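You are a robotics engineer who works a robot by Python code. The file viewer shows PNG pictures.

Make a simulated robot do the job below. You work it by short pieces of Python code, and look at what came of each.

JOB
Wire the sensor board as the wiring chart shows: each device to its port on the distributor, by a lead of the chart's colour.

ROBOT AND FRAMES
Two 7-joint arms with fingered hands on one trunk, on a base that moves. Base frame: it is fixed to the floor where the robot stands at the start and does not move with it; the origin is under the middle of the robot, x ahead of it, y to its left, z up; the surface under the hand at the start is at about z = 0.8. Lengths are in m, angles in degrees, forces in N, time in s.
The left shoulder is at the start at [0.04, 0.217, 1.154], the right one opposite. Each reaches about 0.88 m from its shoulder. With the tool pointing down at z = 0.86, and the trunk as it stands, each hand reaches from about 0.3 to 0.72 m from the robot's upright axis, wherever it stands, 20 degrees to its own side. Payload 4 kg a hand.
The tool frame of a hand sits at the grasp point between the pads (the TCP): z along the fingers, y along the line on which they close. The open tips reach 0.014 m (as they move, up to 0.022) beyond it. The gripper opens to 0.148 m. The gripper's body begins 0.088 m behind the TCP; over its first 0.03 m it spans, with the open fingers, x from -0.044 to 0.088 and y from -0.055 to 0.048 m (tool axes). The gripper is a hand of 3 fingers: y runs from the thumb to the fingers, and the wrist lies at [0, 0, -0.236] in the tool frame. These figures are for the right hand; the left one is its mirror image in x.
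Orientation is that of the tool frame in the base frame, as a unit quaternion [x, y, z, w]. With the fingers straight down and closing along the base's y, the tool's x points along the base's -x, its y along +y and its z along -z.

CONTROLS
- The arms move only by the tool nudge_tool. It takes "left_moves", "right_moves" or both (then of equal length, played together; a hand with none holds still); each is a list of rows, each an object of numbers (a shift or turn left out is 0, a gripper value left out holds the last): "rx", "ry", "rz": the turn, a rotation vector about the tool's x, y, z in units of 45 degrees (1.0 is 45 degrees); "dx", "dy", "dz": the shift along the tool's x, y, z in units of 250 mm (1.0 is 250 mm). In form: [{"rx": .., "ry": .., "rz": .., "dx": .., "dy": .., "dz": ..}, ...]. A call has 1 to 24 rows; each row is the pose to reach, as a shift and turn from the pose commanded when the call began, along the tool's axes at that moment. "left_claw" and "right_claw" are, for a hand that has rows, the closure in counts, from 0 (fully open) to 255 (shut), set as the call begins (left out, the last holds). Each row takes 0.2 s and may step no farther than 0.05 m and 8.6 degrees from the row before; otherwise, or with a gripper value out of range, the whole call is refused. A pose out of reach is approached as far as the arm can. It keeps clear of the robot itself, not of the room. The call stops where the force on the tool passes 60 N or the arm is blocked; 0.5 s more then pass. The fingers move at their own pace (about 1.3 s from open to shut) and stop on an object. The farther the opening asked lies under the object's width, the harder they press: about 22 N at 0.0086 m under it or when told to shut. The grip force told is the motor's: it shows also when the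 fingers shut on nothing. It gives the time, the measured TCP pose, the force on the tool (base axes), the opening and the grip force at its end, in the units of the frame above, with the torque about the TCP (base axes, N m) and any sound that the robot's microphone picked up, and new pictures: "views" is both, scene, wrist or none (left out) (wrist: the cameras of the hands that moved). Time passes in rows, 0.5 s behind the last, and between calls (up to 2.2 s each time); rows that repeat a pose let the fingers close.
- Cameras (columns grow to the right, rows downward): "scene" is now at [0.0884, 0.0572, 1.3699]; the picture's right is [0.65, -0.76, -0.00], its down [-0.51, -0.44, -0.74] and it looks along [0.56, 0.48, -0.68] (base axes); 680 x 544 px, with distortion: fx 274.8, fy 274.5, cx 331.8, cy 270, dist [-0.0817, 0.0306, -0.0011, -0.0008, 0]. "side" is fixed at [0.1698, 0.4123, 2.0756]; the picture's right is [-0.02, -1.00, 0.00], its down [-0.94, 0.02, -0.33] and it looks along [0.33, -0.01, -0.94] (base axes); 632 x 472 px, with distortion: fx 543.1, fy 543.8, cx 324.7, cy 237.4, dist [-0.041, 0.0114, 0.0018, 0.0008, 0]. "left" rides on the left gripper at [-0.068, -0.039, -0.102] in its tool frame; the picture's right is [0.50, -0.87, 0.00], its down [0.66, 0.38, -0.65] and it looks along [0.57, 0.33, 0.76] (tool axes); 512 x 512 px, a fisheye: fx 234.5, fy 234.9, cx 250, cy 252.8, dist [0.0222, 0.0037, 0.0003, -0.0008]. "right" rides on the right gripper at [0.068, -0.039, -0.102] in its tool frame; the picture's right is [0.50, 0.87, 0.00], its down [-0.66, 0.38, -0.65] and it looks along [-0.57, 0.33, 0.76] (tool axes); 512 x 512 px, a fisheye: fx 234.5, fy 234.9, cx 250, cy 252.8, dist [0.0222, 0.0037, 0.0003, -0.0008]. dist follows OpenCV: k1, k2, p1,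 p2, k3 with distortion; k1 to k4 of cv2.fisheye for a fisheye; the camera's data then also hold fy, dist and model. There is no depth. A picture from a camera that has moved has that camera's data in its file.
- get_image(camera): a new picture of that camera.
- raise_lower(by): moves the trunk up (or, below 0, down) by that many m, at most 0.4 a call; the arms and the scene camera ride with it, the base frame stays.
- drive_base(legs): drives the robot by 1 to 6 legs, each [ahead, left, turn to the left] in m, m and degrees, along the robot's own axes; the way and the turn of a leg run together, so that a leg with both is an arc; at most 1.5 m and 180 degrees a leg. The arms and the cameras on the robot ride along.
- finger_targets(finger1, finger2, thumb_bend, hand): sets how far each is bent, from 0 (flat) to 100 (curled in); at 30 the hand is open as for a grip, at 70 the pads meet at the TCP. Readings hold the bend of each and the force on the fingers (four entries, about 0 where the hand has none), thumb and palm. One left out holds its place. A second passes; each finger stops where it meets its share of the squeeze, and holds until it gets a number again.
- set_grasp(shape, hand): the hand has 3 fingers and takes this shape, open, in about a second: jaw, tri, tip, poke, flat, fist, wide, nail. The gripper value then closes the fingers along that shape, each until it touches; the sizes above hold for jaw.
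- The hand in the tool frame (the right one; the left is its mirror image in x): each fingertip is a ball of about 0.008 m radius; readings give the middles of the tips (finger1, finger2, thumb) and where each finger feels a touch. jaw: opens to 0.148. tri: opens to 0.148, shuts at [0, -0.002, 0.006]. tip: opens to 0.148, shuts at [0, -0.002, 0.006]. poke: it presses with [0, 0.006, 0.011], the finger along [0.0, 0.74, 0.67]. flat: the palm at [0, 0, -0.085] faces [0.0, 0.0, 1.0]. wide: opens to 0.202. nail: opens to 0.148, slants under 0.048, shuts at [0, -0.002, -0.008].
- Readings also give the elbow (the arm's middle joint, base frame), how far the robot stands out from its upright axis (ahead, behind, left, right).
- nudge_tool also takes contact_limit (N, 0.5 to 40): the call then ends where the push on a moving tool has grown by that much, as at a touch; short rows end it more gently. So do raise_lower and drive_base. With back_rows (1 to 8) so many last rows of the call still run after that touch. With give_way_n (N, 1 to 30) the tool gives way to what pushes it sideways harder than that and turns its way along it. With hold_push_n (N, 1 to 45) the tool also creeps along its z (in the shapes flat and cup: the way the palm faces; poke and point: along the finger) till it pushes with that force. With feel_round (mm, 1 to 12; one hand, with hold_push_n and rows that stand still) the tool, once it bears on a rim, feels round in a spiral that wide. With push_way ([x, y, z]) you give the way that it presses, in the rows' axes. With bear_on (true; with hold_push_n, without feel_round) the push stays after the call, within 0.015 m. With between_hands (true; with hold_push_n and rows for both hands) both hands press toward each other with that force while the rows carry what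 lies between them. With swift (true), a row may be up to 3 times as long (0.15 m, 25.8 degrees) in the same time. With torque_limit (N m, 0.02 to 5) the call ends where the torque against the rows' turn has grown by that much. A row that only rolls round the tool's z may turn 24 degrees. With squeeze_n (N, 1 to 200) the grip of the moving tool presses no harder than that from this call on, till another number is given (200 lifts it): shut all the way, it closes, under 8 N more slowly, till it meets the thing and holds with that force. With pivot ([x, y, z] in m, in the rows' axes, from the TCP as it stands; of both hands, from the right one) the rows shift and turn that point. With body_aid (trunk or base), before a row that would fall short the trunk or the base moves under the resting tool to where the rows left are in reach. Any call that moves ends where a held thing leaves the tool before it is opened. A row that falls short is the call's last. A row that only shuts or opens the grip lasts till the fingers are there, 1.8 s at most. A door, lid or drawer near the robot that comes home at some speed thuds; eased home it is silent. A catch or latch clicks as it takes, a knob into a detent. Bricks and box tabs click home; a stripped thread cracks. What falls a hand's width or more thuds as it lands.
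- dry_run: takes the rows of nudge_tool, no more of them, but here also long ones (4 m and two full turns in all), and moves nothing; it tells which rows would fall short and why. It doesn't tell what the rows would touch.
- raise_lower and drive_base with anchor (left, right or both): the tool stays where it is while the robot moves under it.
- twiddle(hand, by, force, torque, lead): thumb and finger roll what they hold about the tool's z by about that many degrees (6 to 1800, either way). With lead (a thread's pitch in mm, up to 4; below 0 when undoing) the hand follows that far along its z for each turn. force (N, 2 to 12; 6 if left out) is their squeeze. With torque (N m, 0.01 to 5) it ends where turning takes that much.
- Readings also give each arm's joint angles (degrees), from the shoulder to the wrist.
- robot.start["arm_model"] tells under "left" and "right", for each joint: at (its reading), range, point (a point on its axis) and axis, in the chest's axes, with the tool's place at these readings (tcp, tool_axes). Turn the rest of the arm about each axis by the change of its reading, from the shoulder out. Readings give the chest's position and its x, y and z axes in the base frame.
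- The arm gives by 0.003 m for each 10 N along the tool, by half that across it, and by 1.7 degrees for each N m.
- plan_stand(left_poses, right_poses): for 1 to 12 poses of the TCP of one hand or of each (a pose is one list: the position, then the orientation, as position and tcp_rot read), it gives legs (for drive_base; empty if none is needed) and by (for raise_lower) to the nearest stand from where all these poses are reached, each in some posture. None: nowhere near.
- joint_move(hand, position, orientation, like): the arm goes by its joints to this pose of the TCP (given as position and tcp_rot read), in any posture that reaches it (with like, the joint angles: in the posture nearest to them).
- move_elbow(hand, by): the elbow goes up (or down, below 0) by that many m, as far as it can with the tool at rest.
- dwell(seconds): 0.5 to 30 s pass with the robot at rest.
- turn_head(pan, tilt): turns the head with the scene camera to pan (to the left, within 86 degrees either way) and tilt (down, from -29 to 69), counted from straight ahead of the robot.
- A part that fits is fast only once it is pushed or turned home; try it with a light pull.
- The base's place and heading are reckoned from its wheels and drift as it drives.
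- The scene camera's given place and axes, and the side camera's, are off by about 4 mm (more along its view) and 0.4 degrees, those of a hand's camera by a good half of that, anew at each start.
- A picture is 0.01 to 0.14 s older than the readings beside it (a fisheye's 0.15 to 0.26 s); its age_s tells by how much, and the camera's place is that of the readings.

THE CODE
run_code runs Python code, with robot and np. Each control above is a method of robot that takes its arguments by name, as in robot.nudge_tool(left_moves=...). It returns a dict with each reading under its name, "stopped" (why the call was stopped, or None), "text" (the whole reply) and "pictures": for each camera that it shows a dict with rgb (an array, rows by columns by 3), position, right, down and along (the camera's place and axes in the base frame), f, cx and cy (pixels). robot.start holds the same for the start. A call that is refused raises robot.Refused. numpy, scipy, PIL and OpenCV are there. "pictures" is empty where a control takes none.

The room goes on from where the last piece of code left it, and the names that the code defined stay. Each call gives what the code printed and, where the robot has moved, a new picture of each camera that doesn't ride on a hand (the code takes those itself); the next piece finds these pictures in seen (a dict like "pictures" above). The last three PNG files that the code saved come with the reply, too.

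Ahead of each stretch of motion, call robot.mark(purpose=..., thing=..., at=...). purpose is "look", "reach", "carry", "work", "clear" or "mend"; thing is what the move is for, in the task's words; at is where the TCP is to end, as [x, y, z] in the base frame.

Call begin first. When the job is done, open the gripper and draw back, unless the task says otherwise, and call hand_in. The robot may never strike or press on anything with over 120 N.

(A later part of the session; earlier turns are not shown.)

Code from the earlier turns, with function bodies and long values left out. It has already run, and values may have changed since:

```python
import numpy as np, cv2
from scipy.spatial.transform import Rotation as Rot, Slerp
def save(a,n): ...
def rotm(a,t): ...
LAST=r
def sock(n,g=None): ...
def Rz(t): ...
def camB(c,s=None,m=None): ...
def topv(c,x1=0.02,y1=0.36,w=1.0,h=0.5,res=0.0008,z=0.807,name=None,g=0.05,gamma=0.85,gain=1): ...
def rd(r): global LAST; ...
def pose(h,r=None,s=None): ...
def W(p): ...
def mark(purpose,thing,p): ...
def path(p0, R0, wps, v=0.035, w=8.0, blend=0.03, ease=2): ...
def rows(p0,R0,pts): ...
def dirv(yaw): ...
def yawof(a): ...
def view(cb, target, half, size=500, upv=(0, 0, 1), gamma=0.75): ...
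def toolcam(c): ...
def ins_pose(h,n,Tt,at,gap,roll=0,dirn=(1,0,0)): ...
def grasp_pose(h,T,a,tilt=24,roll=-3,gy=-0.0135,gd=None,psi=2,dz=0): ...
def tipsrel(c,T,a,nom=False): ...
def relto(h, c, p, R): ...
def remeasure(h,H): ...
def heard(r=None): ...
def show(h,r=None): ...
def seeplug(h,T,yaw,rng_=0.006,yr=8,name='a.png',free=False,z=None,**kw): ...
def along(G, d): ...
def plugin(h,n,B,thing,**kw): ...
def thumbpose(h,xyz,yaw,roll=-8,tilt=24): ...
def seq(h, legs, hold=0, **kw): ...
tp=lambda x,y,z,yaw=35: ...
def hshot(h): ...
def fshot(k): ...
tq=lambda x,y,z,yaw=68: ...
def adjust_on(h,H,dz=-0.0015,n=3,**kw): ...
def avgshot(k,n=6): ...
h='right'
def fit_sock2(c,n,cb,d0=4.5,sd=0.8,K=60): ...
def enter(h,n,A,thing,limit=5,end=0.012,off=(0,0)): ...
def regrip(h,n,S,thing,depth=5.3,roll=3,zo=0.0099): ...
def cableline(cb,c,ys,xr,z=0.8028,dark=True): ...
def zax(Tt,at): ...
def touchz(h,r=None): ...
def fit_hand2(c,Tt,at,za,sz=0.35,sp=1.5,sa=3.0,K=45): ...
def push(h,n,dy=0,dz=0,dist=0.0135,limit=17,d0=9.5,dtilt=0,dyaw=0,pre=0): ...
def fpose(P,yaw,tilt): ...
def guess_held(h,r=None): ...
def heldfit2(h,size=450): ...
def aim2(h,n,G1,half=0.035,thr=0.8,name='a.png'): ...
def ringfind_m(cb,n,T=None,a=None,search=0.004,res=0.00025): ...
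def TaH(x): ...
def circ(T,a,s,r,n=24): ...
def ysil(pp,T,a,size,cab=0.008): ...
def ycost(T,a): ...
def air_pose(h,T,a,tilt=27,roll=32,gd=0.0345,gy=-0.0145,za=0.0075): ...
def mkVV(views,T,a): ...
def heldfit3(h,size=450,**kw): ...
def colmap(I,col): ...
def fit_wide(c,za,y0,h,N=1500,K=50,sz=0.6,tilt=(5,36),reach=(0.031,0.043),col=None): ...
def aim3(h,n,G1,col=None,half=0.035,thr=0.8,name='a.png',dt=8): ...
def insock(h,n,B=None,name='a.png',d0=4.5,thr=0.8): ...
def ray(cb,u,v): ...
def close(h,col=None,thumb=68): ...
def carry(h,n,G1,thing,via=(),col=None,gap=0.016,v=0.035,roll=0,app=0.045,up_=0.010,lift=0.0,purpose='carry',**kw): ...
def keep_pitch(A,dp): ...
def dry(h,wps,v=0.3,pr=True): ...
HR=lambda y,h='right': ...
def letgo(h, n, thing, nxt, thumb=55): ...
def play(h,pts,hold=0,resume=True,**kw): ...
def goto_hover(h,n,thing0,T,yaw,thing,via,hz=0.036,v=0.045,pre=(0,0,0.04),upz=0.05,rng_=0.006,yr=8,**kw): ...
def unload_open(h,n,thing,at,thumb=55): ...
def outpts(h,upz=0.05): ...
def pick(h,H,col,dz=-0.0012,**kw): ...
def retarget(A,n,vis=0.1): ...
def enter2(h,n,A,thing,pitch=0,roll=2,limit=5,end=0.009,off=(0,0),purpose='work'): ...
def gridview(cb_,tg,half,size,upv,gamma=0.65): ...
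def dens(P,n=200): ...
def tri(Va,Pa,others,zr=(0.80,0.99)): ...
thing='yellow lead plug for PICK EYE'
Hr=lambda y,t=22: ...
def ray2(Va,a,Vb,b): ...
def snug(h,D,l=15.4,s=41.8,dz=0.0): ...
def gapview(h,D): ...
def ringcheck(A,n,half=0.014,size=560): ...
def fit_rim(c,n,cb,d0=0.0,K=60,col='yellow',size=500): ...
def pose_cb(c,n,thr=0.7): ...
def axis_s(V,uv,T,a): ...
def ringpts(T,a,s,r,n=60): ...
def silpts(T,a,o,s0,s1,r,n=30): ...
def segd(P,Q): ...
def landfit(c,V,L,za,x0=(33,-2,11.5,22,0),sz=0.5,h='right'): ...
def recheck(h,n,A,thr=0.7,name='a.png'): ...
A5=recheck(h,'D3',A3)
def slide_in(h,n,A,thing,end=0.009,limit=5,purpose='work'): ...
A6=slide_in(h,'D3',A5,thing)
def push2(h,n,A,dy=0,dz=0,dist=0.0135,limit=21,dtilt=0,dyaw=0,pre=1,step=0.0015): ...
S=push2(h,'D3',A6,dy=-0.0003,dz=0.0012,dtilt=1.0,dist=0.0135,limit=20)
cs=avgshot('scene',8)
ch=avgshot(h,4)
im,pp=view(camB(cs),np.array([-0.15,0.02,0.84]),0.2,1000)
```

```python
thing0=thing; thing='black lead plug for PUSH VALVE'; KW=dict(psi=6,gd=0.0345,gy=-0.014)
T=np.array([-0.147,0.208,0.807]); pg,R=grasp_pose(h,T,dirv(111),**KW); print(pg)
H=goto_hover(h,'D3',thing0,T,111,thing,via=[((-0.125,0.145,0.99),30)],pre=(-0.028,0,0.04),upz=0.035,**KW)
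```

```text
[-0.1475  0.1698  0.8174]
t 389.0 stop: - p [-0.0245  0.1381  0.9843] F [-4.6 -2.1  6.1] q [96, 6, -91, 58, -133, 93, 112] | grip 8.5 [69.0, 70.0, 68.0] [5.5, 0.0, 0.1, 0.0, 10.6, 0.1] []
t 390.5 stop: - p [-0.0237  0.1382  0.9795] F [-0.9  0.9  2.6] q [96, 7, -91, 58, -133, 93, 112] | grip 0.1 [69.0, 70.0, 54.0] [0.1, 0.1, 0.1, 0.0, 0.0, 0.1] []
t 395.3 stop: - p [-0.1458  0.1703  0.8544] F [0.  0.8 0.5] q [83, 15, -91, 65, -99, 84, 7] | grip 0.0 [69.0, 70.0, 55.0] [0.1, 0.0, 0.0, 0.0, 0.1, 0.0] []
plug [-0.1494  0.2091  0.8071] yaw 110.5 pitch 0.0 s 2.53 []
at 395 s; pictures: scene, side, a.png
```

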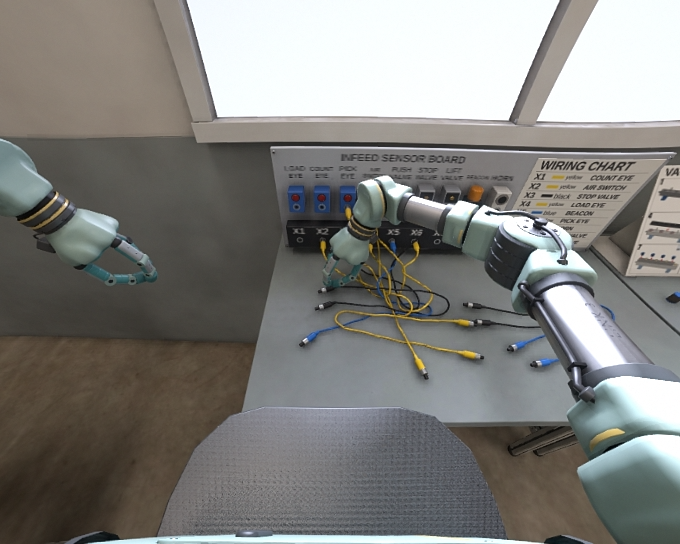

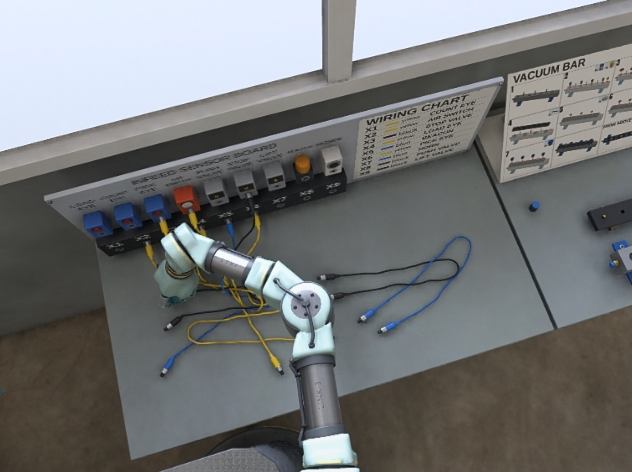

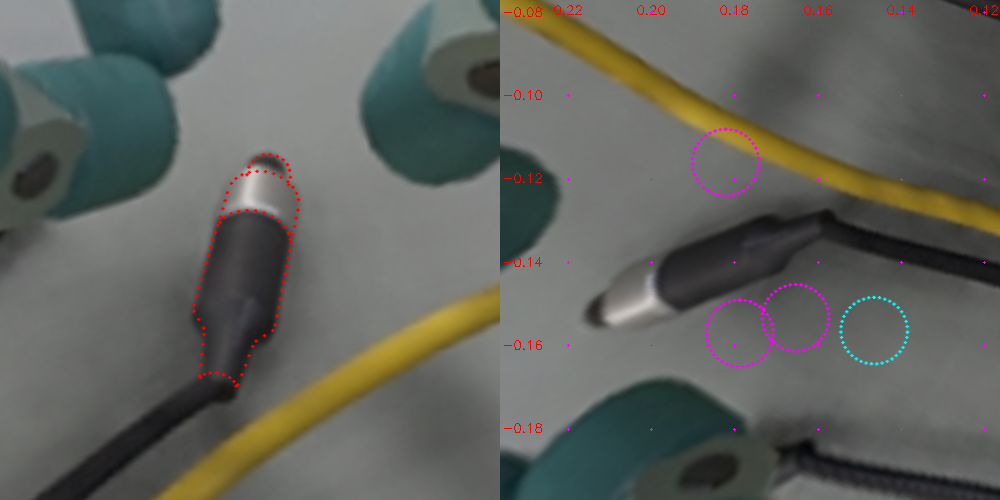

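```python
def descend3(h,H,up=0.003,**kw):
    pg,R=grasp_pose(h,H['T'],H['a'],**kw); pg,R=relto(h,H['c'],pg,R); p0,R0=pose(h); hz=p0[2]-pg[2]; rv=Rot.from_matrix(R0.T@R).as_rotvec()
    n=max(2,int(np.ceil(np.degrees(np.linalg.norm(rv))/7.5)))
    pts=[(pg+(p0-pg)*[1-f,1-f,0]+[0,0,hz+(0.018-hz)*f],R0@Rot.from_rotvec(f*rv).as_matrix()) for f in np.arange(1,n+1)/n]
    pts+=[(pg+[0,0,z],R) for z in [0.009,0.005,up]]
    rd(robot.nudge_tool(**{h+'_moves':rows(p0,R0,pts)})); show(h)
    D=remeasure(h,H); print(LAST[h+'_fingertips'],LAST.get(h+'_touch')); save(gapview(h,D),'a.png'); return D
def settle(h,D,l=15.3,s=41.8,u=-0.6,g=None):
    t=tipsrel(D['c'],D['T'],D['a'],True); p0,R0=pose(h); a=D['a']; y=R0[:,1]*[1,1,0]; y/=np.linalg.norm(y)
    if g is None: g=min(abs(t[0][1])-l,abs(t[1][1])-(l-1.5))
    d=-y*g*0.001-a*(s-t[0][0])*0.001; dz=(u-t[0][2])*0.001; print('shift',np.round(d*1000,1),'dz %.1f'%(dz*1000))
    rd(robot.nudge_tool(**{h+'_moves':rows(p0,R0,[(p0+d+[0,0,0.3*dz],R0),(p0+d+[0,0,dz],R0)])})); show(h)
    D=remeasure(h,D); print(LAST[h+'_fingertips'],LAST.get(h+'_touch')); save(gapview(h,D),'a.png'); return D
D=descend3(h,H,**KW)
```

```text
t 396.5 stop: - p [-0.1507  0.1714  0.8192] F [1.4 0.5 0.8] q [80, 15, -91, 65, -100, 81, 7] | grip 0.1 [69.0, 70.0, 55.0] [0.1, 0.0, 0.0, 0.0, 0.0, 0.0] []
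plug [-0.147   0.2053  0.8074] yaw 111.3 s 2.32, axial vs hover -4.4 tips s,l,u [[38.1, 20.5, 4.0], [24.3, 19.2, 10.2], [35.9, -20.3, 7.1]]
[[0.0073, 0.004, 0.0059], [-0.0076, 0.0035, 0.0057], [0.0005, -0.0356, 0.0055]] None
at 397 s; pictures: scene, side, a.png
```

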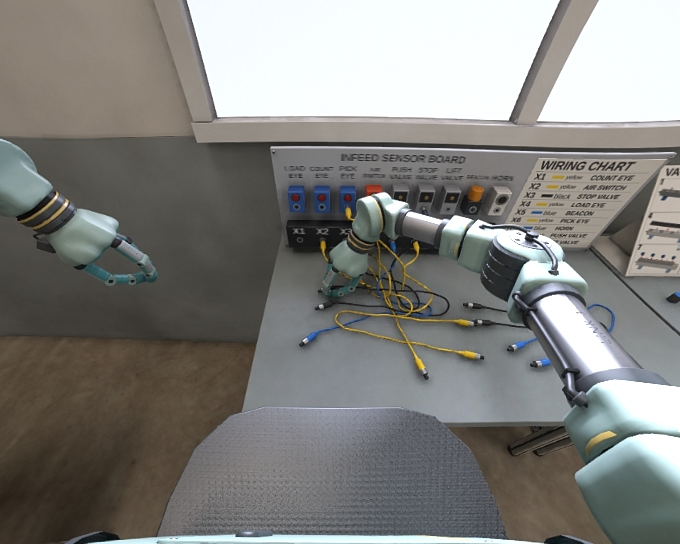

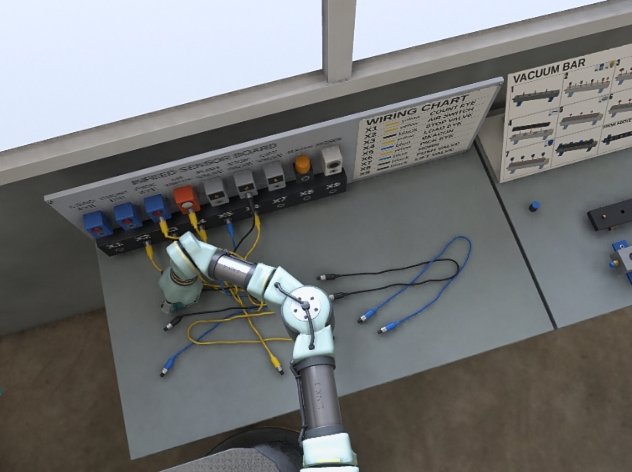

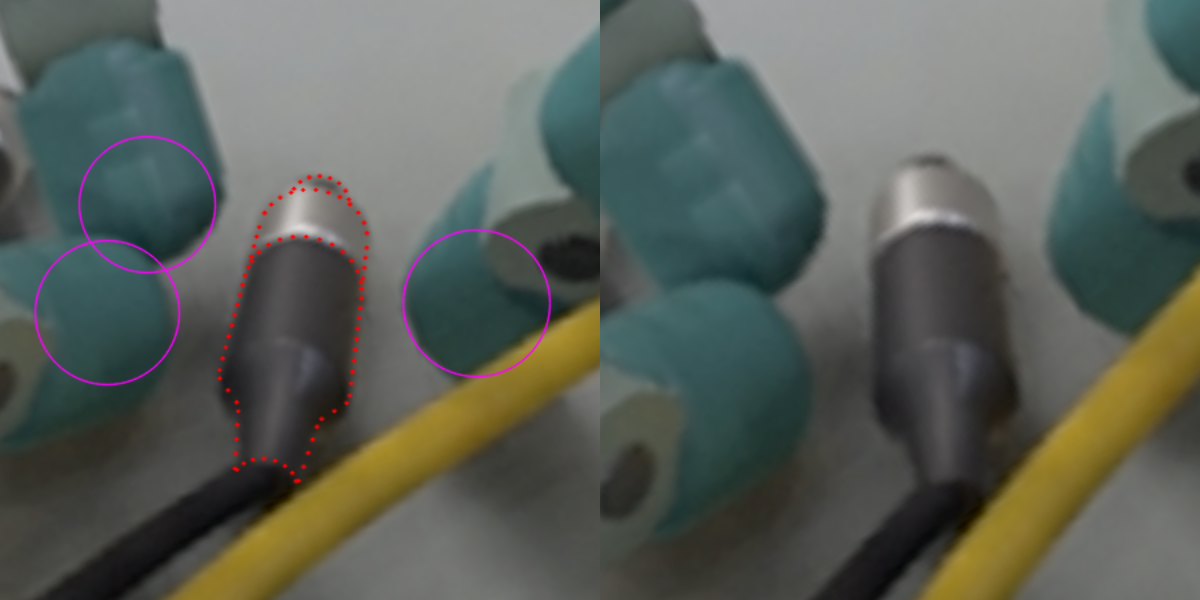

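```python
D2=settle(h,D,l=15.4,s=41.3,u=-1.0)
```

```text
shift [ 6.1 -1.7  0. ] dz -5.0
t 397.5 stop: - p [-0.1449  0.1684  0.8158] F [-2.6 -1.2  5.6] q [79, 14, -91, 62, -99, 81, 5] | grip 3.5 [71.0, 69.0, 55.0] [7.1, 0.1, 0.0, 0.0, 0.0, 0.1] []
plug [-0.1472  0.2107  0.8076] yaw 109.2 s 2.05, axial vs hover 2.5 tips s,l,u [[42.3, 15.9, 0.8], [28.4, 15.1, 7.0], [38.5, -24.9, 3.9]]
[[0.005, 0.0038, 0.0048], [-0.0084, 0.0039, 0.0063], [0.0005, -0.0356, 0.0055]] [[0.0045, -0.0004, 0.0125], None, None]
at 398 s; pictures: scene, side, a.png
```

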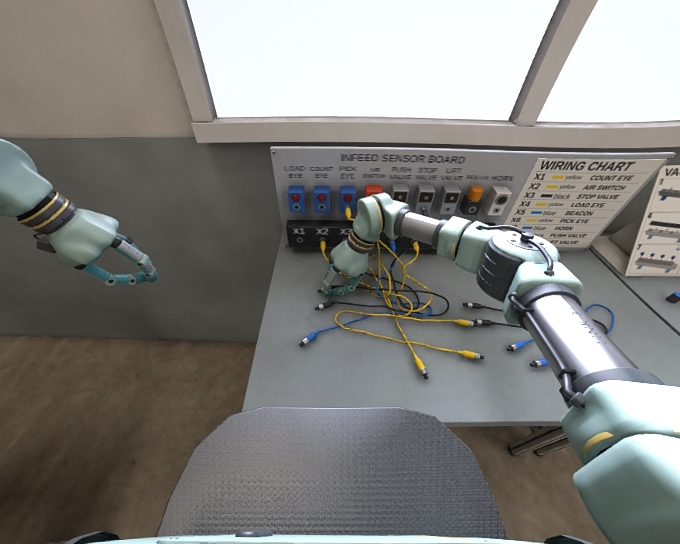

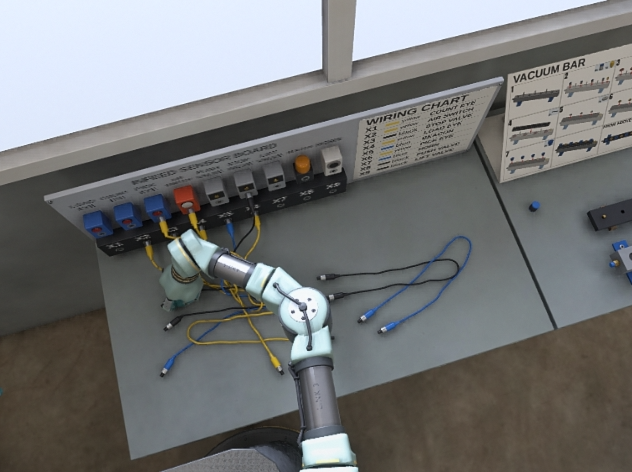

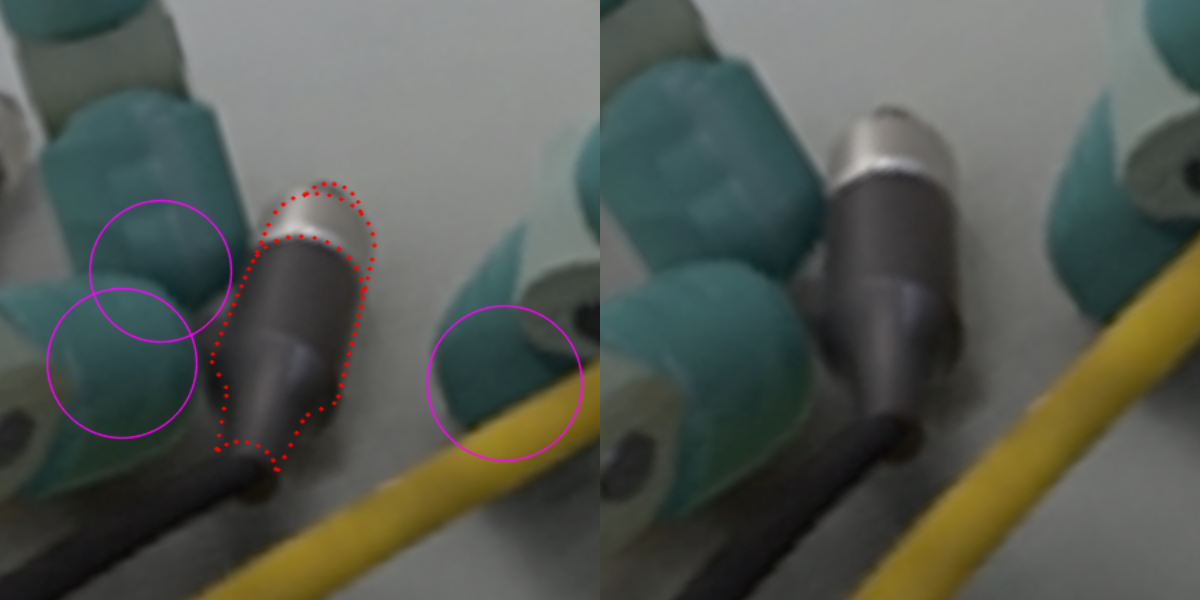

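```python
G1=close(h,None); c=G1['c']; p,R=toolcam(c); V=gridview(camB(c),p+R@[-0.004,-0.002,0.014],0.03,800,-R[:,2],gamma=0.55)
save(np.hstack([V[0],cv2.resize(G1['im'],(800,800))]),'a.png')
```

```text
t 399.5 stop: - p [-0.1444  0.1676  0.817 ] F [-0.9 -2.7  8.9] q [79, 14, -91, 62, -99, 82, 5] | grip 24.0 [70.0, 68.0, 66.0] [18.2, 10.1, 0.0, 0.1, 20.0, 0.0] []
[[0.0034, 0.0075, 0.0062], [-0.01, 0.0042, 0.0071], [0.0, -0.0178, 0.0089]] [[0.0047, 0.0038, 0.01], [-0.0083, -0.0004, 0.0111], [-0.0002, -0.0136, 0.0082]]
s0,y,za,tilt,yaw [([34.2, -7.1, 11.8, 20.9, -0.0], -85.5), ([34.3, -7.1, 11.9, 20.8, -0.1], -85.5), ([33.5, -6.9, 12.0, 18.5, -0.5], -84.7)]
held [-32.   -7.2  24.1] [-0.934 -0.001  0.357] za 11.8 s 1.72 nose [-0.1474  0.2073  0.8085] yaw 104.6 pitch 3.2 tips [[39.4, 14.6, 4.0], [26.6, 11.4, 8.0], [35.3, -10.7, 2.8]] tz 0.0098 tilt 20.9 reach 38.4
at 399 s; pictures: scene, side, a.png
```

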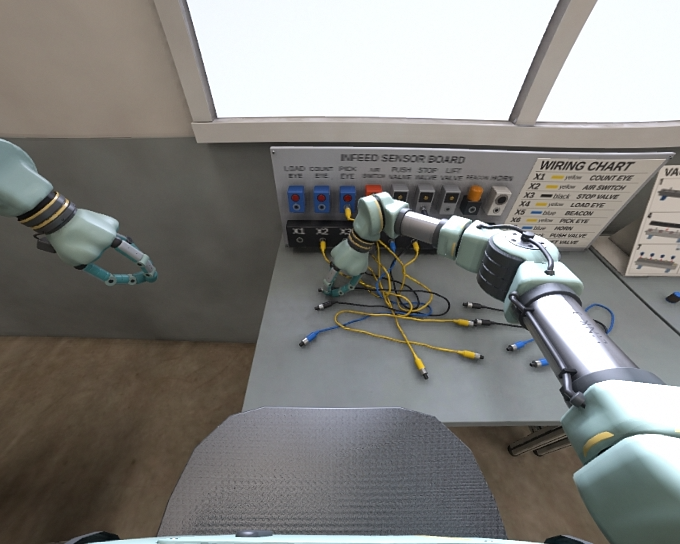

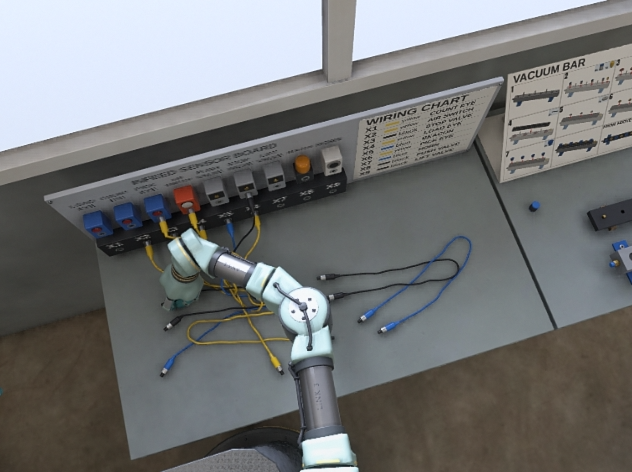

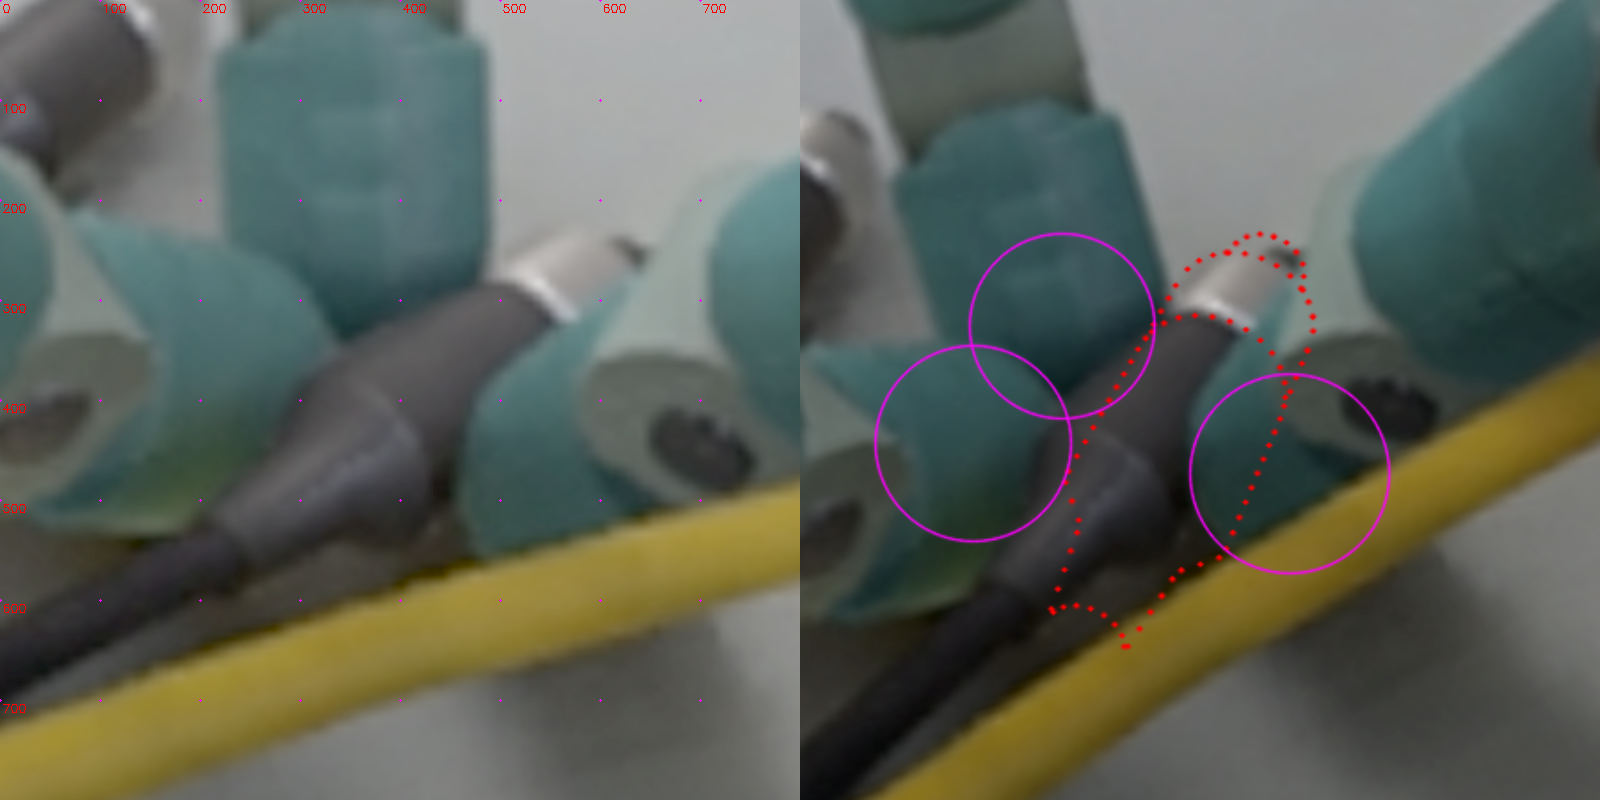

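```python
L=dict(boot=[(208,522),(232,535),(246,560)],bound=[(490,283),(520,290),(550,315)],sh=[(305,378),(350,374),(398,403),(428,460),(420,520),(385,537)],nose=[(618,237),(642,256)])
for sz in (3,0.5): Tt,at,im=landfit(c,V,L,0.0114,x0=(34,-5,11.5,24,-8),sz=sz)
print('pitch',np.degrees(np.arcsin((R@at)[2])),'tips',tipsrel(c,p+R@Tt,R@at)); save(im,'a.png')
```

```text
s0,y,za,tilt,yaw [45.4  1.9 21.1 22.3 -9.5] cost 16.7 sd [0.9 0.7 1.1 0.7 1. ] Tt [-41.4  -5.6  38.1] reach 53.0
s0,y,za,tilt,yaw [34.6 -3.6 11.3 23.8 -7.4] cost 17.8 sd [0.5 0.3 0.5 0.5 0.8] Tt [-31.4  -8.1  25.2] reach 39.6
pitch 0.38220685874626653 tips [[41.2, 10.3, 3.3], [28.3, 8.7, 7.9], [33.8, -14.2, 2.3]]
at 399 s; pictures: a.png
```

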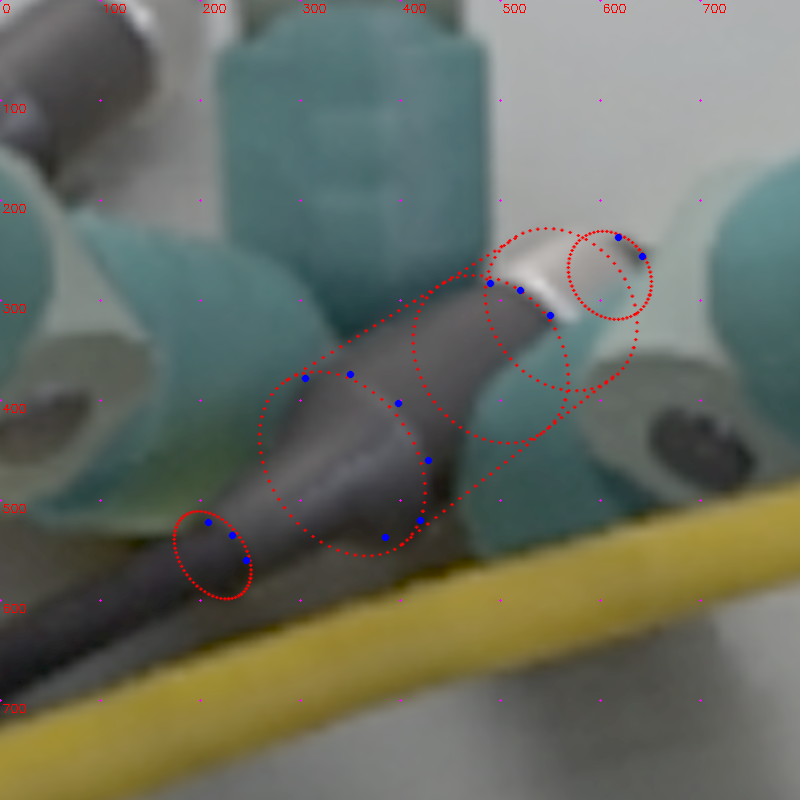

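```python
G1.update(Tt=Tt,at=at); p0,R0=pose(h); pi_,Ri=ins_pose(h,'D5',Tt,at,0.012,2); mark('carry',thing,pi_)
rd(robot.nudge_tool(right_moves=rows(p0,R0,[(p0+[-0.001,0,0.007],R0),(p0+[-0.006,0.002,0.02],R0)]))); show(h); print(LAST[h+'_fingertips'],LAST.get(h+'_touch'),touchz(h))
def handview(h,n=3):
    c=hshot(h); c=dict(c,rgb=avgshot(h,n)['rgb']); p,R=toolcam(c); return c,gridview(camB(c),p+R@[-0.004*(1 if h=='right' else -1),-0.002,0.014],0.03,800,-R[:,2],gamma=0.55)
c1,Vh=handview(h); save(np.hstack([V[0],Vh[0]]),'a.png')
```

```text
t 400.4 stop: - p [-0.1499  0.1713  0.8351] F [ 0.   0.4 -1.1] q [81, 15, -91, 65, -100, 82, 8] | grip 11.4 [63.0, 70.0, 69.0] [4.5, 7.0, 0.1, 0.0, 11.5, 0.0] []
[[0.0168, 0.0073, 0.0089], [-0.0017, 0.0124, 0.0055], [0.0001, -0.013, 0.0068]] [[0.0146, 0.0028, 0.0065], [-0.0037, 0.0082, 0.0142], [0.0028, -0.0093, 0.0094]] 0.010033333333333333
at 400 s; pictures: scene, side, a.png
```

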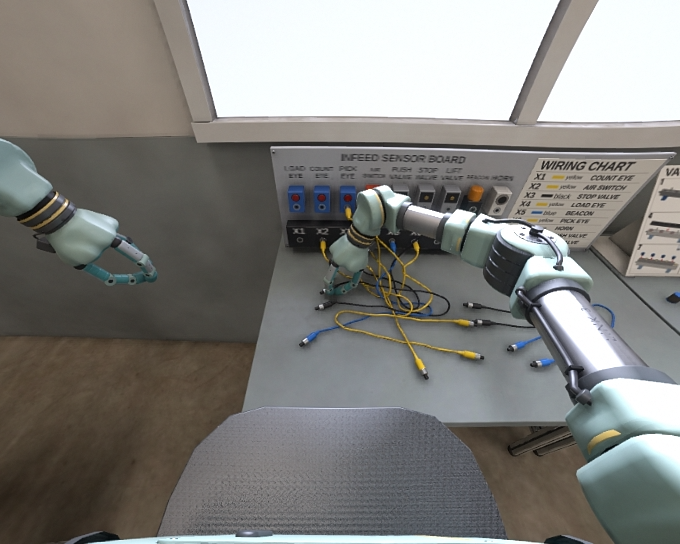

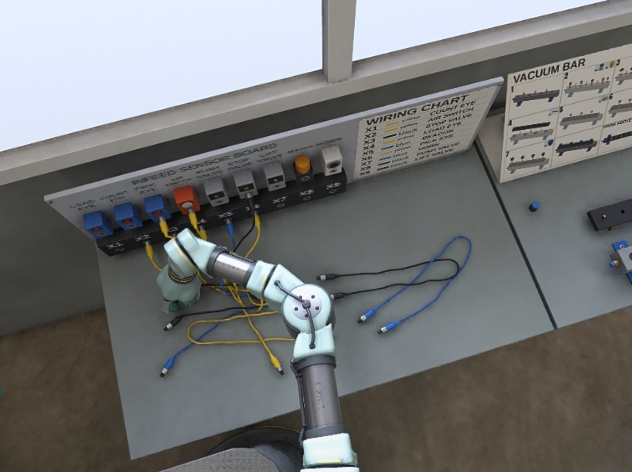

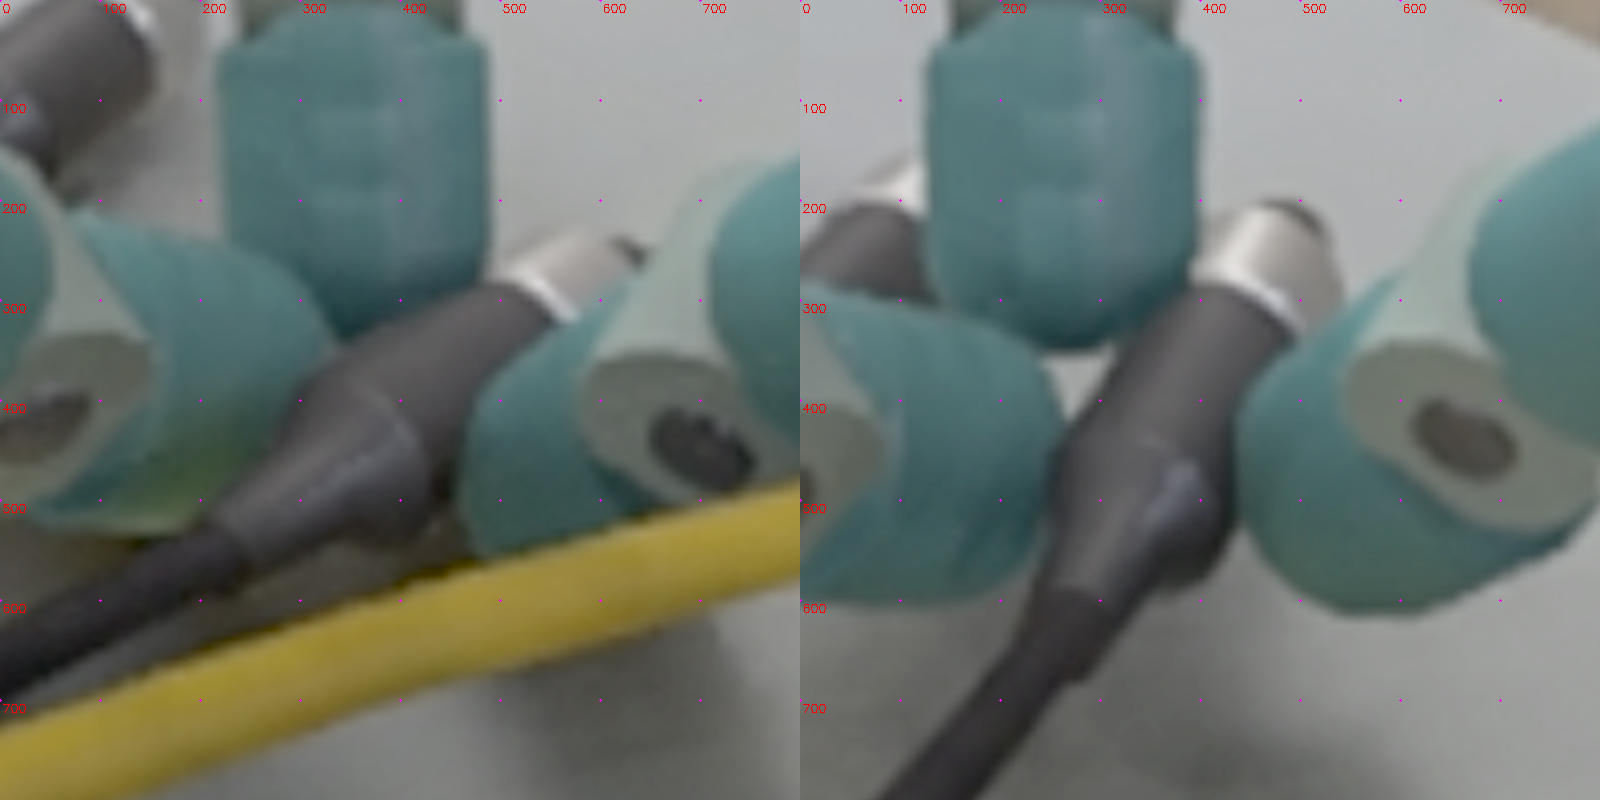

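```python
p0,R0=pose(h); mark('mend',thing,p0+[0,0,-0.009])
rd(robot.nudge_tool(right_moves=rows(p0,R0,[(p0+[0,0,-0.006],R0),(p0+[0,0,-0.010],R0)]))); show(h)
rd(robot.finger_targets(finger1=70,finger2=70,thumb_bend=70,hand=h)); show(h); print(LAST[h+'_fingertips'],LAST.get(h+'_touch'))
c2,V2=handview(h); save(np.hstack([Vh[0],V2[0]]),'a.png')
```

```text
t 401.5 stop: - p [-0.1503  0.1724  0.8263] F [0.1 1.2 1.2] q [80, 15, -91, 64, -100, 82, 7] | grip 6.7 [62.0, 69.0, 68.0] [6.1, 1.7, 0.1, 0.0, 6.6, 0.1] []
t 402.6 stop: - p [-0.1494  0.1718  0.8269] F [0.4 0.4 3. ] q [80, 15, -91, 64, -100, 82, 7] | grip 10.8 [61.0, 68.0, 70.0] [8.7, 8.3, 0.0, 0.0, 4.4, 0.1] []
[[0.0194, 0.0113, 0.0112], [-0.0077, 0.0068, 0.0071], [0.0005, -0.0039, 0.0055]] [[0.0161, 0.0085, 0.0124], [-0.0037, 0.0089, 0.0146], [0.0022, -0.0009, 0.0072]]
at 403 s; pictures: scene, side, a.png
```

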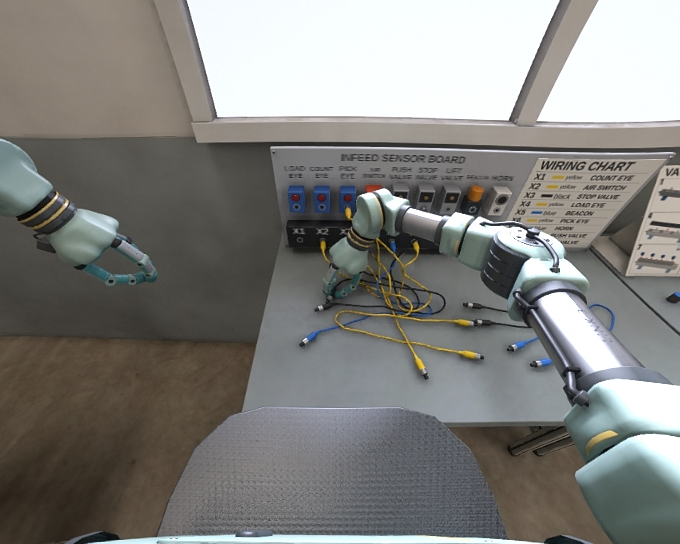

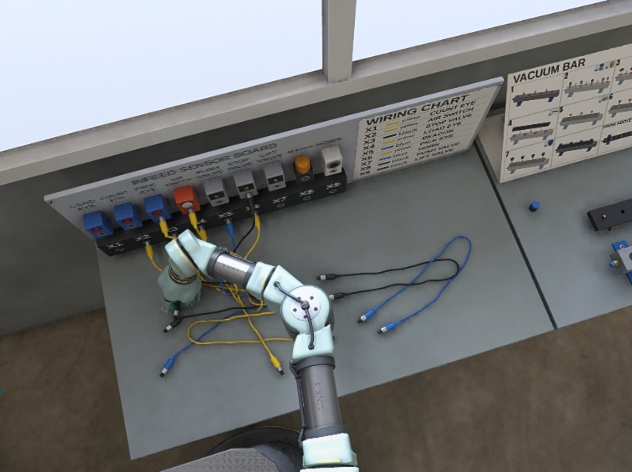

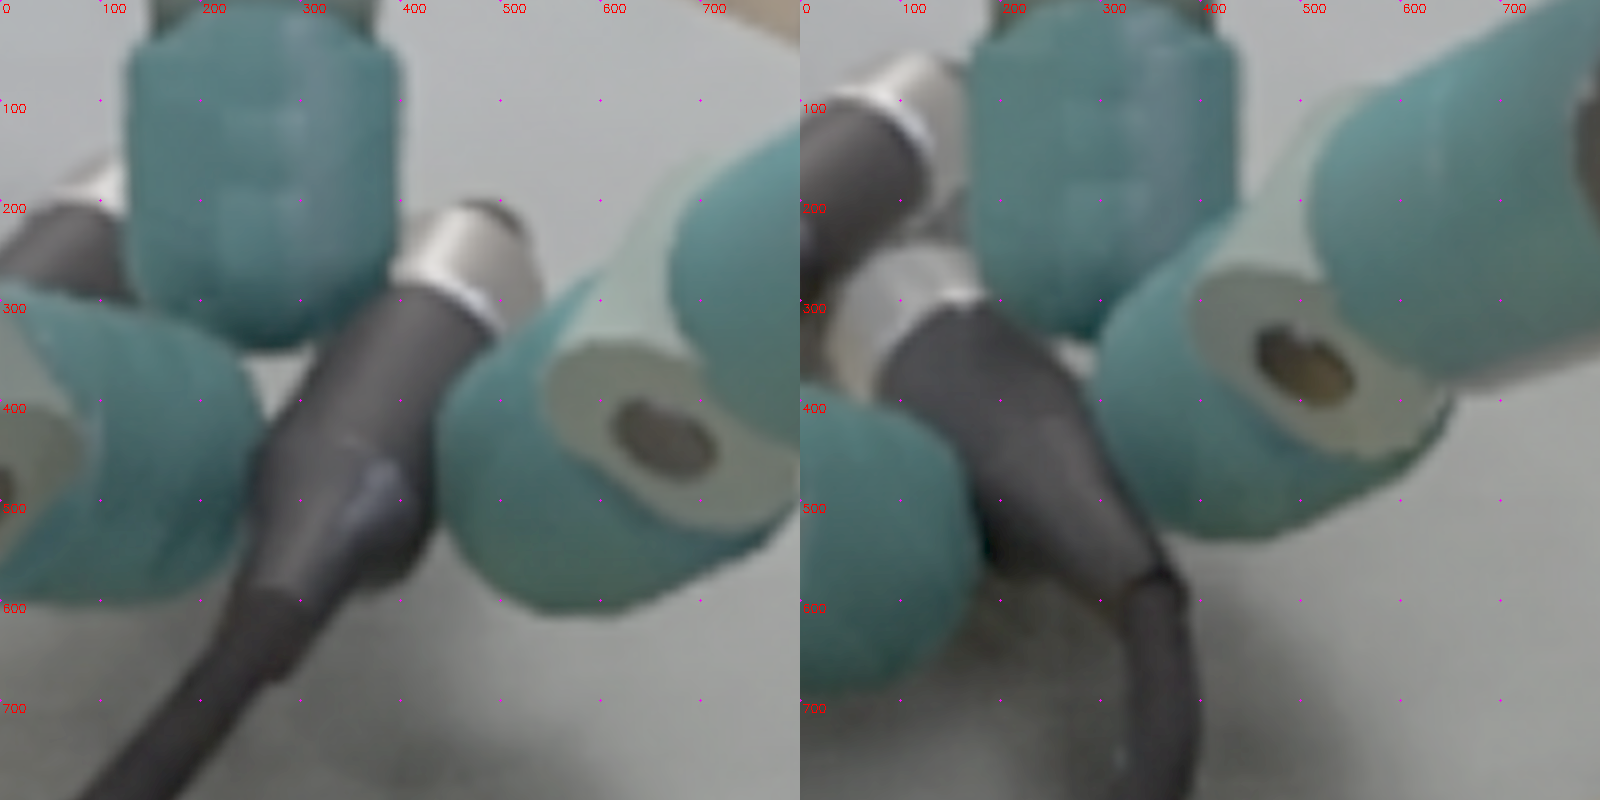

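```python
L=dict(boot=[(335,588),(360,568),(385,590)],bound=[(83,385),(105,340),(150,308),(185,305)],nut=[(30,320),(50,275),(100,243),(150,240)],sil=[(230,335),(270,385),(190,540)],sh=[(195,560),(240,575)])
Tt,at,im=landfit(c2,V2,L,0.017,x0=(30,5,17,20,55),sz=4)
p,R=toolcam(c2); T,a=p+R@Tt,R@at; print(T,yawof(a),np.degrees(np.arcsin(a[2])),T-0.056*a); save(im,'a.png')
print([np.round(p+R@np.array(t),4) for t in LAST[h+'_fingertips']])
```

```text
s0,y,za,tilt,yaw [36.7 10.9 27.3 29.7 55.9] cost 9.2 sd [2.2 1.  1.4 1.6 0.8] Tt [-17.8  41.3  37.5] reach 53.3
[-0.197   0.1912  0.7992] 160.59067945539005 -3.2719240080440195 [-0.1443  0.1726  0.8024]
[array([-0.1568,  0.1555,  0.8081]), array([-0.1582,  0.1789,  0.8229]), array([-0.1458,  0.1737,  0.821 ])]
at 403 s; pictures: a.png
```

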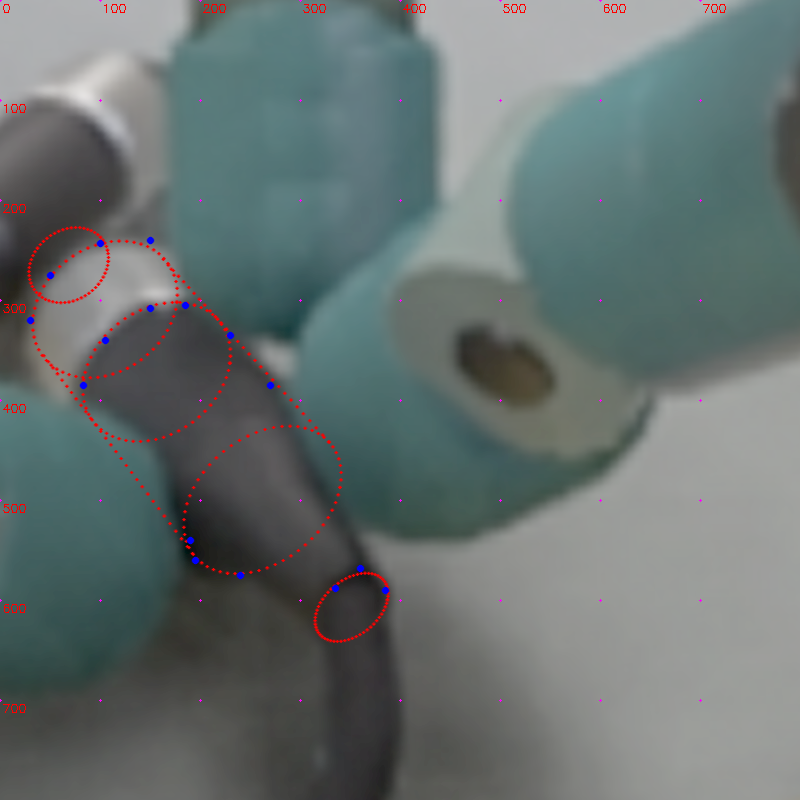

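```python
p0,R0=pose(h); ctr=np.array([-0.152,0.168,0.81]); pts=[]; N=9
for i in range(1,N+1):
    f=i/N; Q=Rz(np.radians(-68*f)); pts.append((ctr+Q@(p0-ctr)+np.array([0.0,0.022*f,0.002]),Q@R0))
mark('mend',thing,pts[-1][0]); play(h,pts,hold=0,resume=False); print(LAST[h+'_fingertips'],LAST.get(h+'_touch'))
c3,V3=handview(h); save(np.hstack([V3[0],topv(c3,-0.06,0.29,0.2001,0.2001,0.00025,g=0.02)[:800,:800]]),'a.png')
```

```text
t 405.0 stop: - p [-0.1486  0.1873  0.827 ] F [-0.7 -0.1  2.6] q [78, 17, -91, 91, -141, 80, 109] | grip 11.2 [60.0, 69.0, 70.0] [10.1, 6.5, 0.0, 0.0, 6.0, 0.0] []
[[0.0201, 0.0103, 0.0116], [-0.0059, 0.0071, 0.0072], [0.0005, -0.0039, 0.0055]] [[0.0177, 0.007, 0.0139], [-0.0017, 0.008, 0.0112], [0.0018, -0.0009, 0.0075]]
at 405 s; pictures: scene, side, a.png
```

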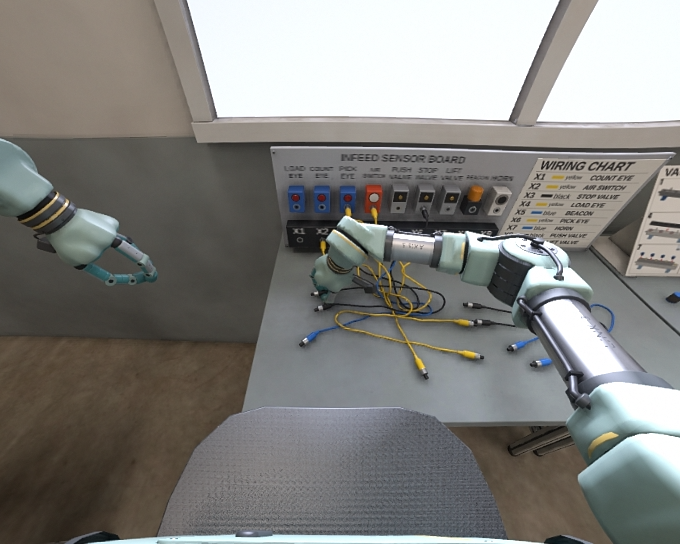

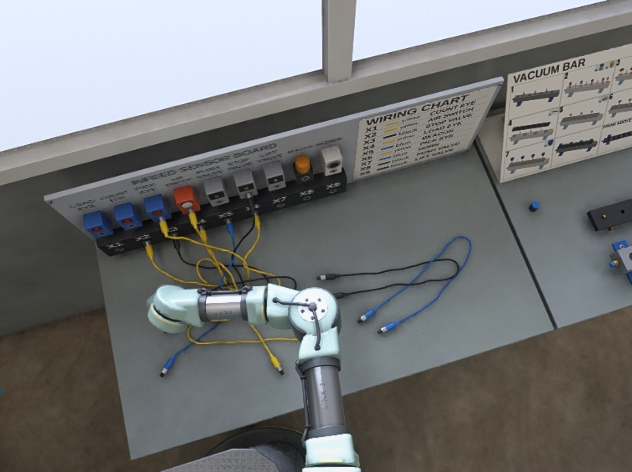

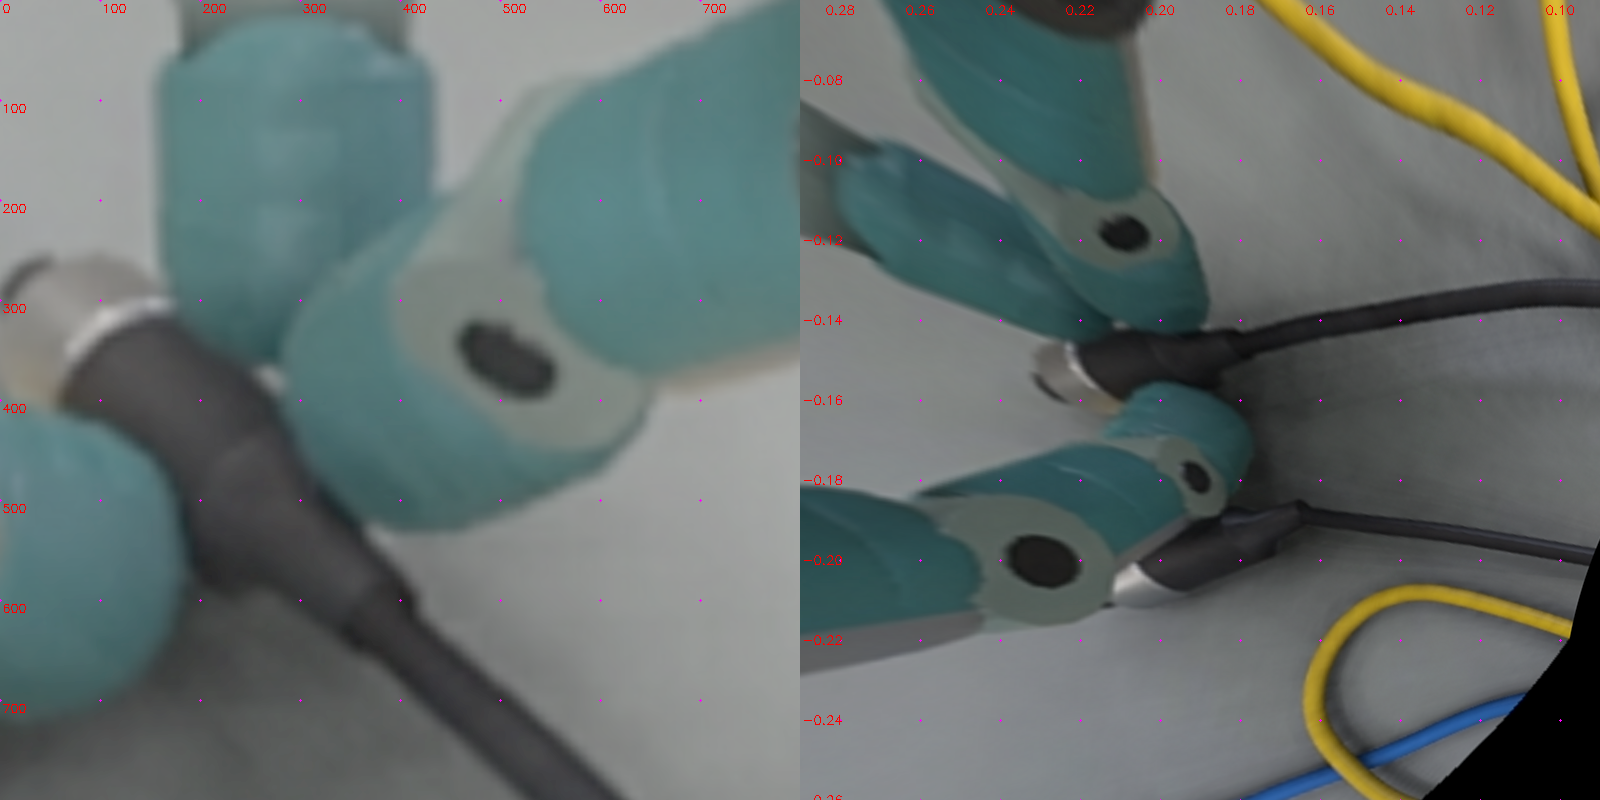

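```python
mark('mend',thing,pose(h)[0])
rd(robot.finger_targets(finger1=59,finger2=64,thumb_bend=55,hand=h)); show(h)
T=np.array([-0.153,0.228,0.807]); KW=dict(psi=4,gd=0.0345,gy=-0.014)
pg,R=grasp_pose(h,T,dirv(98),**KW); ph=pg+[0,0,0.036]; p0,R0=pose(h); mark('reach',thing,pg)
pts=path(p0,R0,[(p0+[-0.003,0,0.022],R0),(ph,R)],v=0.022,blend=0.008,ease=2); play(h,pts,hold=0,resume='empty')
rd(robot.finger_targets(finger1=70,finger2=70,thumb_bend=55,hand=h)); show(h); print(LAST[h+'_fingertips'])
H=seeplug(h,T,98,0.010,14,**KW)
```

```text
t 406.3 stop: - p [-0.1497  0.1877  0.8263] F [ 0.3 -0.4  3.2] q [78, 17, -91, 90, -140, 80, 109] | grip 1.6 [61.0, 64.0, 58.0] [3.1, 0.0, 0.0, 0.1, 0.1, 0.0] []
t 409.1 stop: - p [-0.1601  0.1906  0.8552] F [ 0.4  0.5 -0.6] q [82, 16, -90, 74, -104, 78, 29] | grip 0.2 [59.0, 64.0, 55.0] [0.1, 0.0, 0.0, 0.0, 0.0, 0.0] []
t 410.1 stop: - p [-0.1603  0.1908  0.8553] F [0.  0.1 0.2] q [82, 16, -90, 75, -104, 78, 29] | grip 0.1 [68.0, 70.0, 55.0] [0.0, 0.1, 0.1, 0.1, 0.1, 0.0] []
[[0.0102, 0.0057, 0.007], [-0.0069, 0.004, 0.006], [0.0, -0.0354, 0.0057]]
plug [-0.1538  0.2241  0.8066] yaw 96.4 pitch 0.0 s 2.58 ['X1']
at 410 s; pictures: scene, side, a.png
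```

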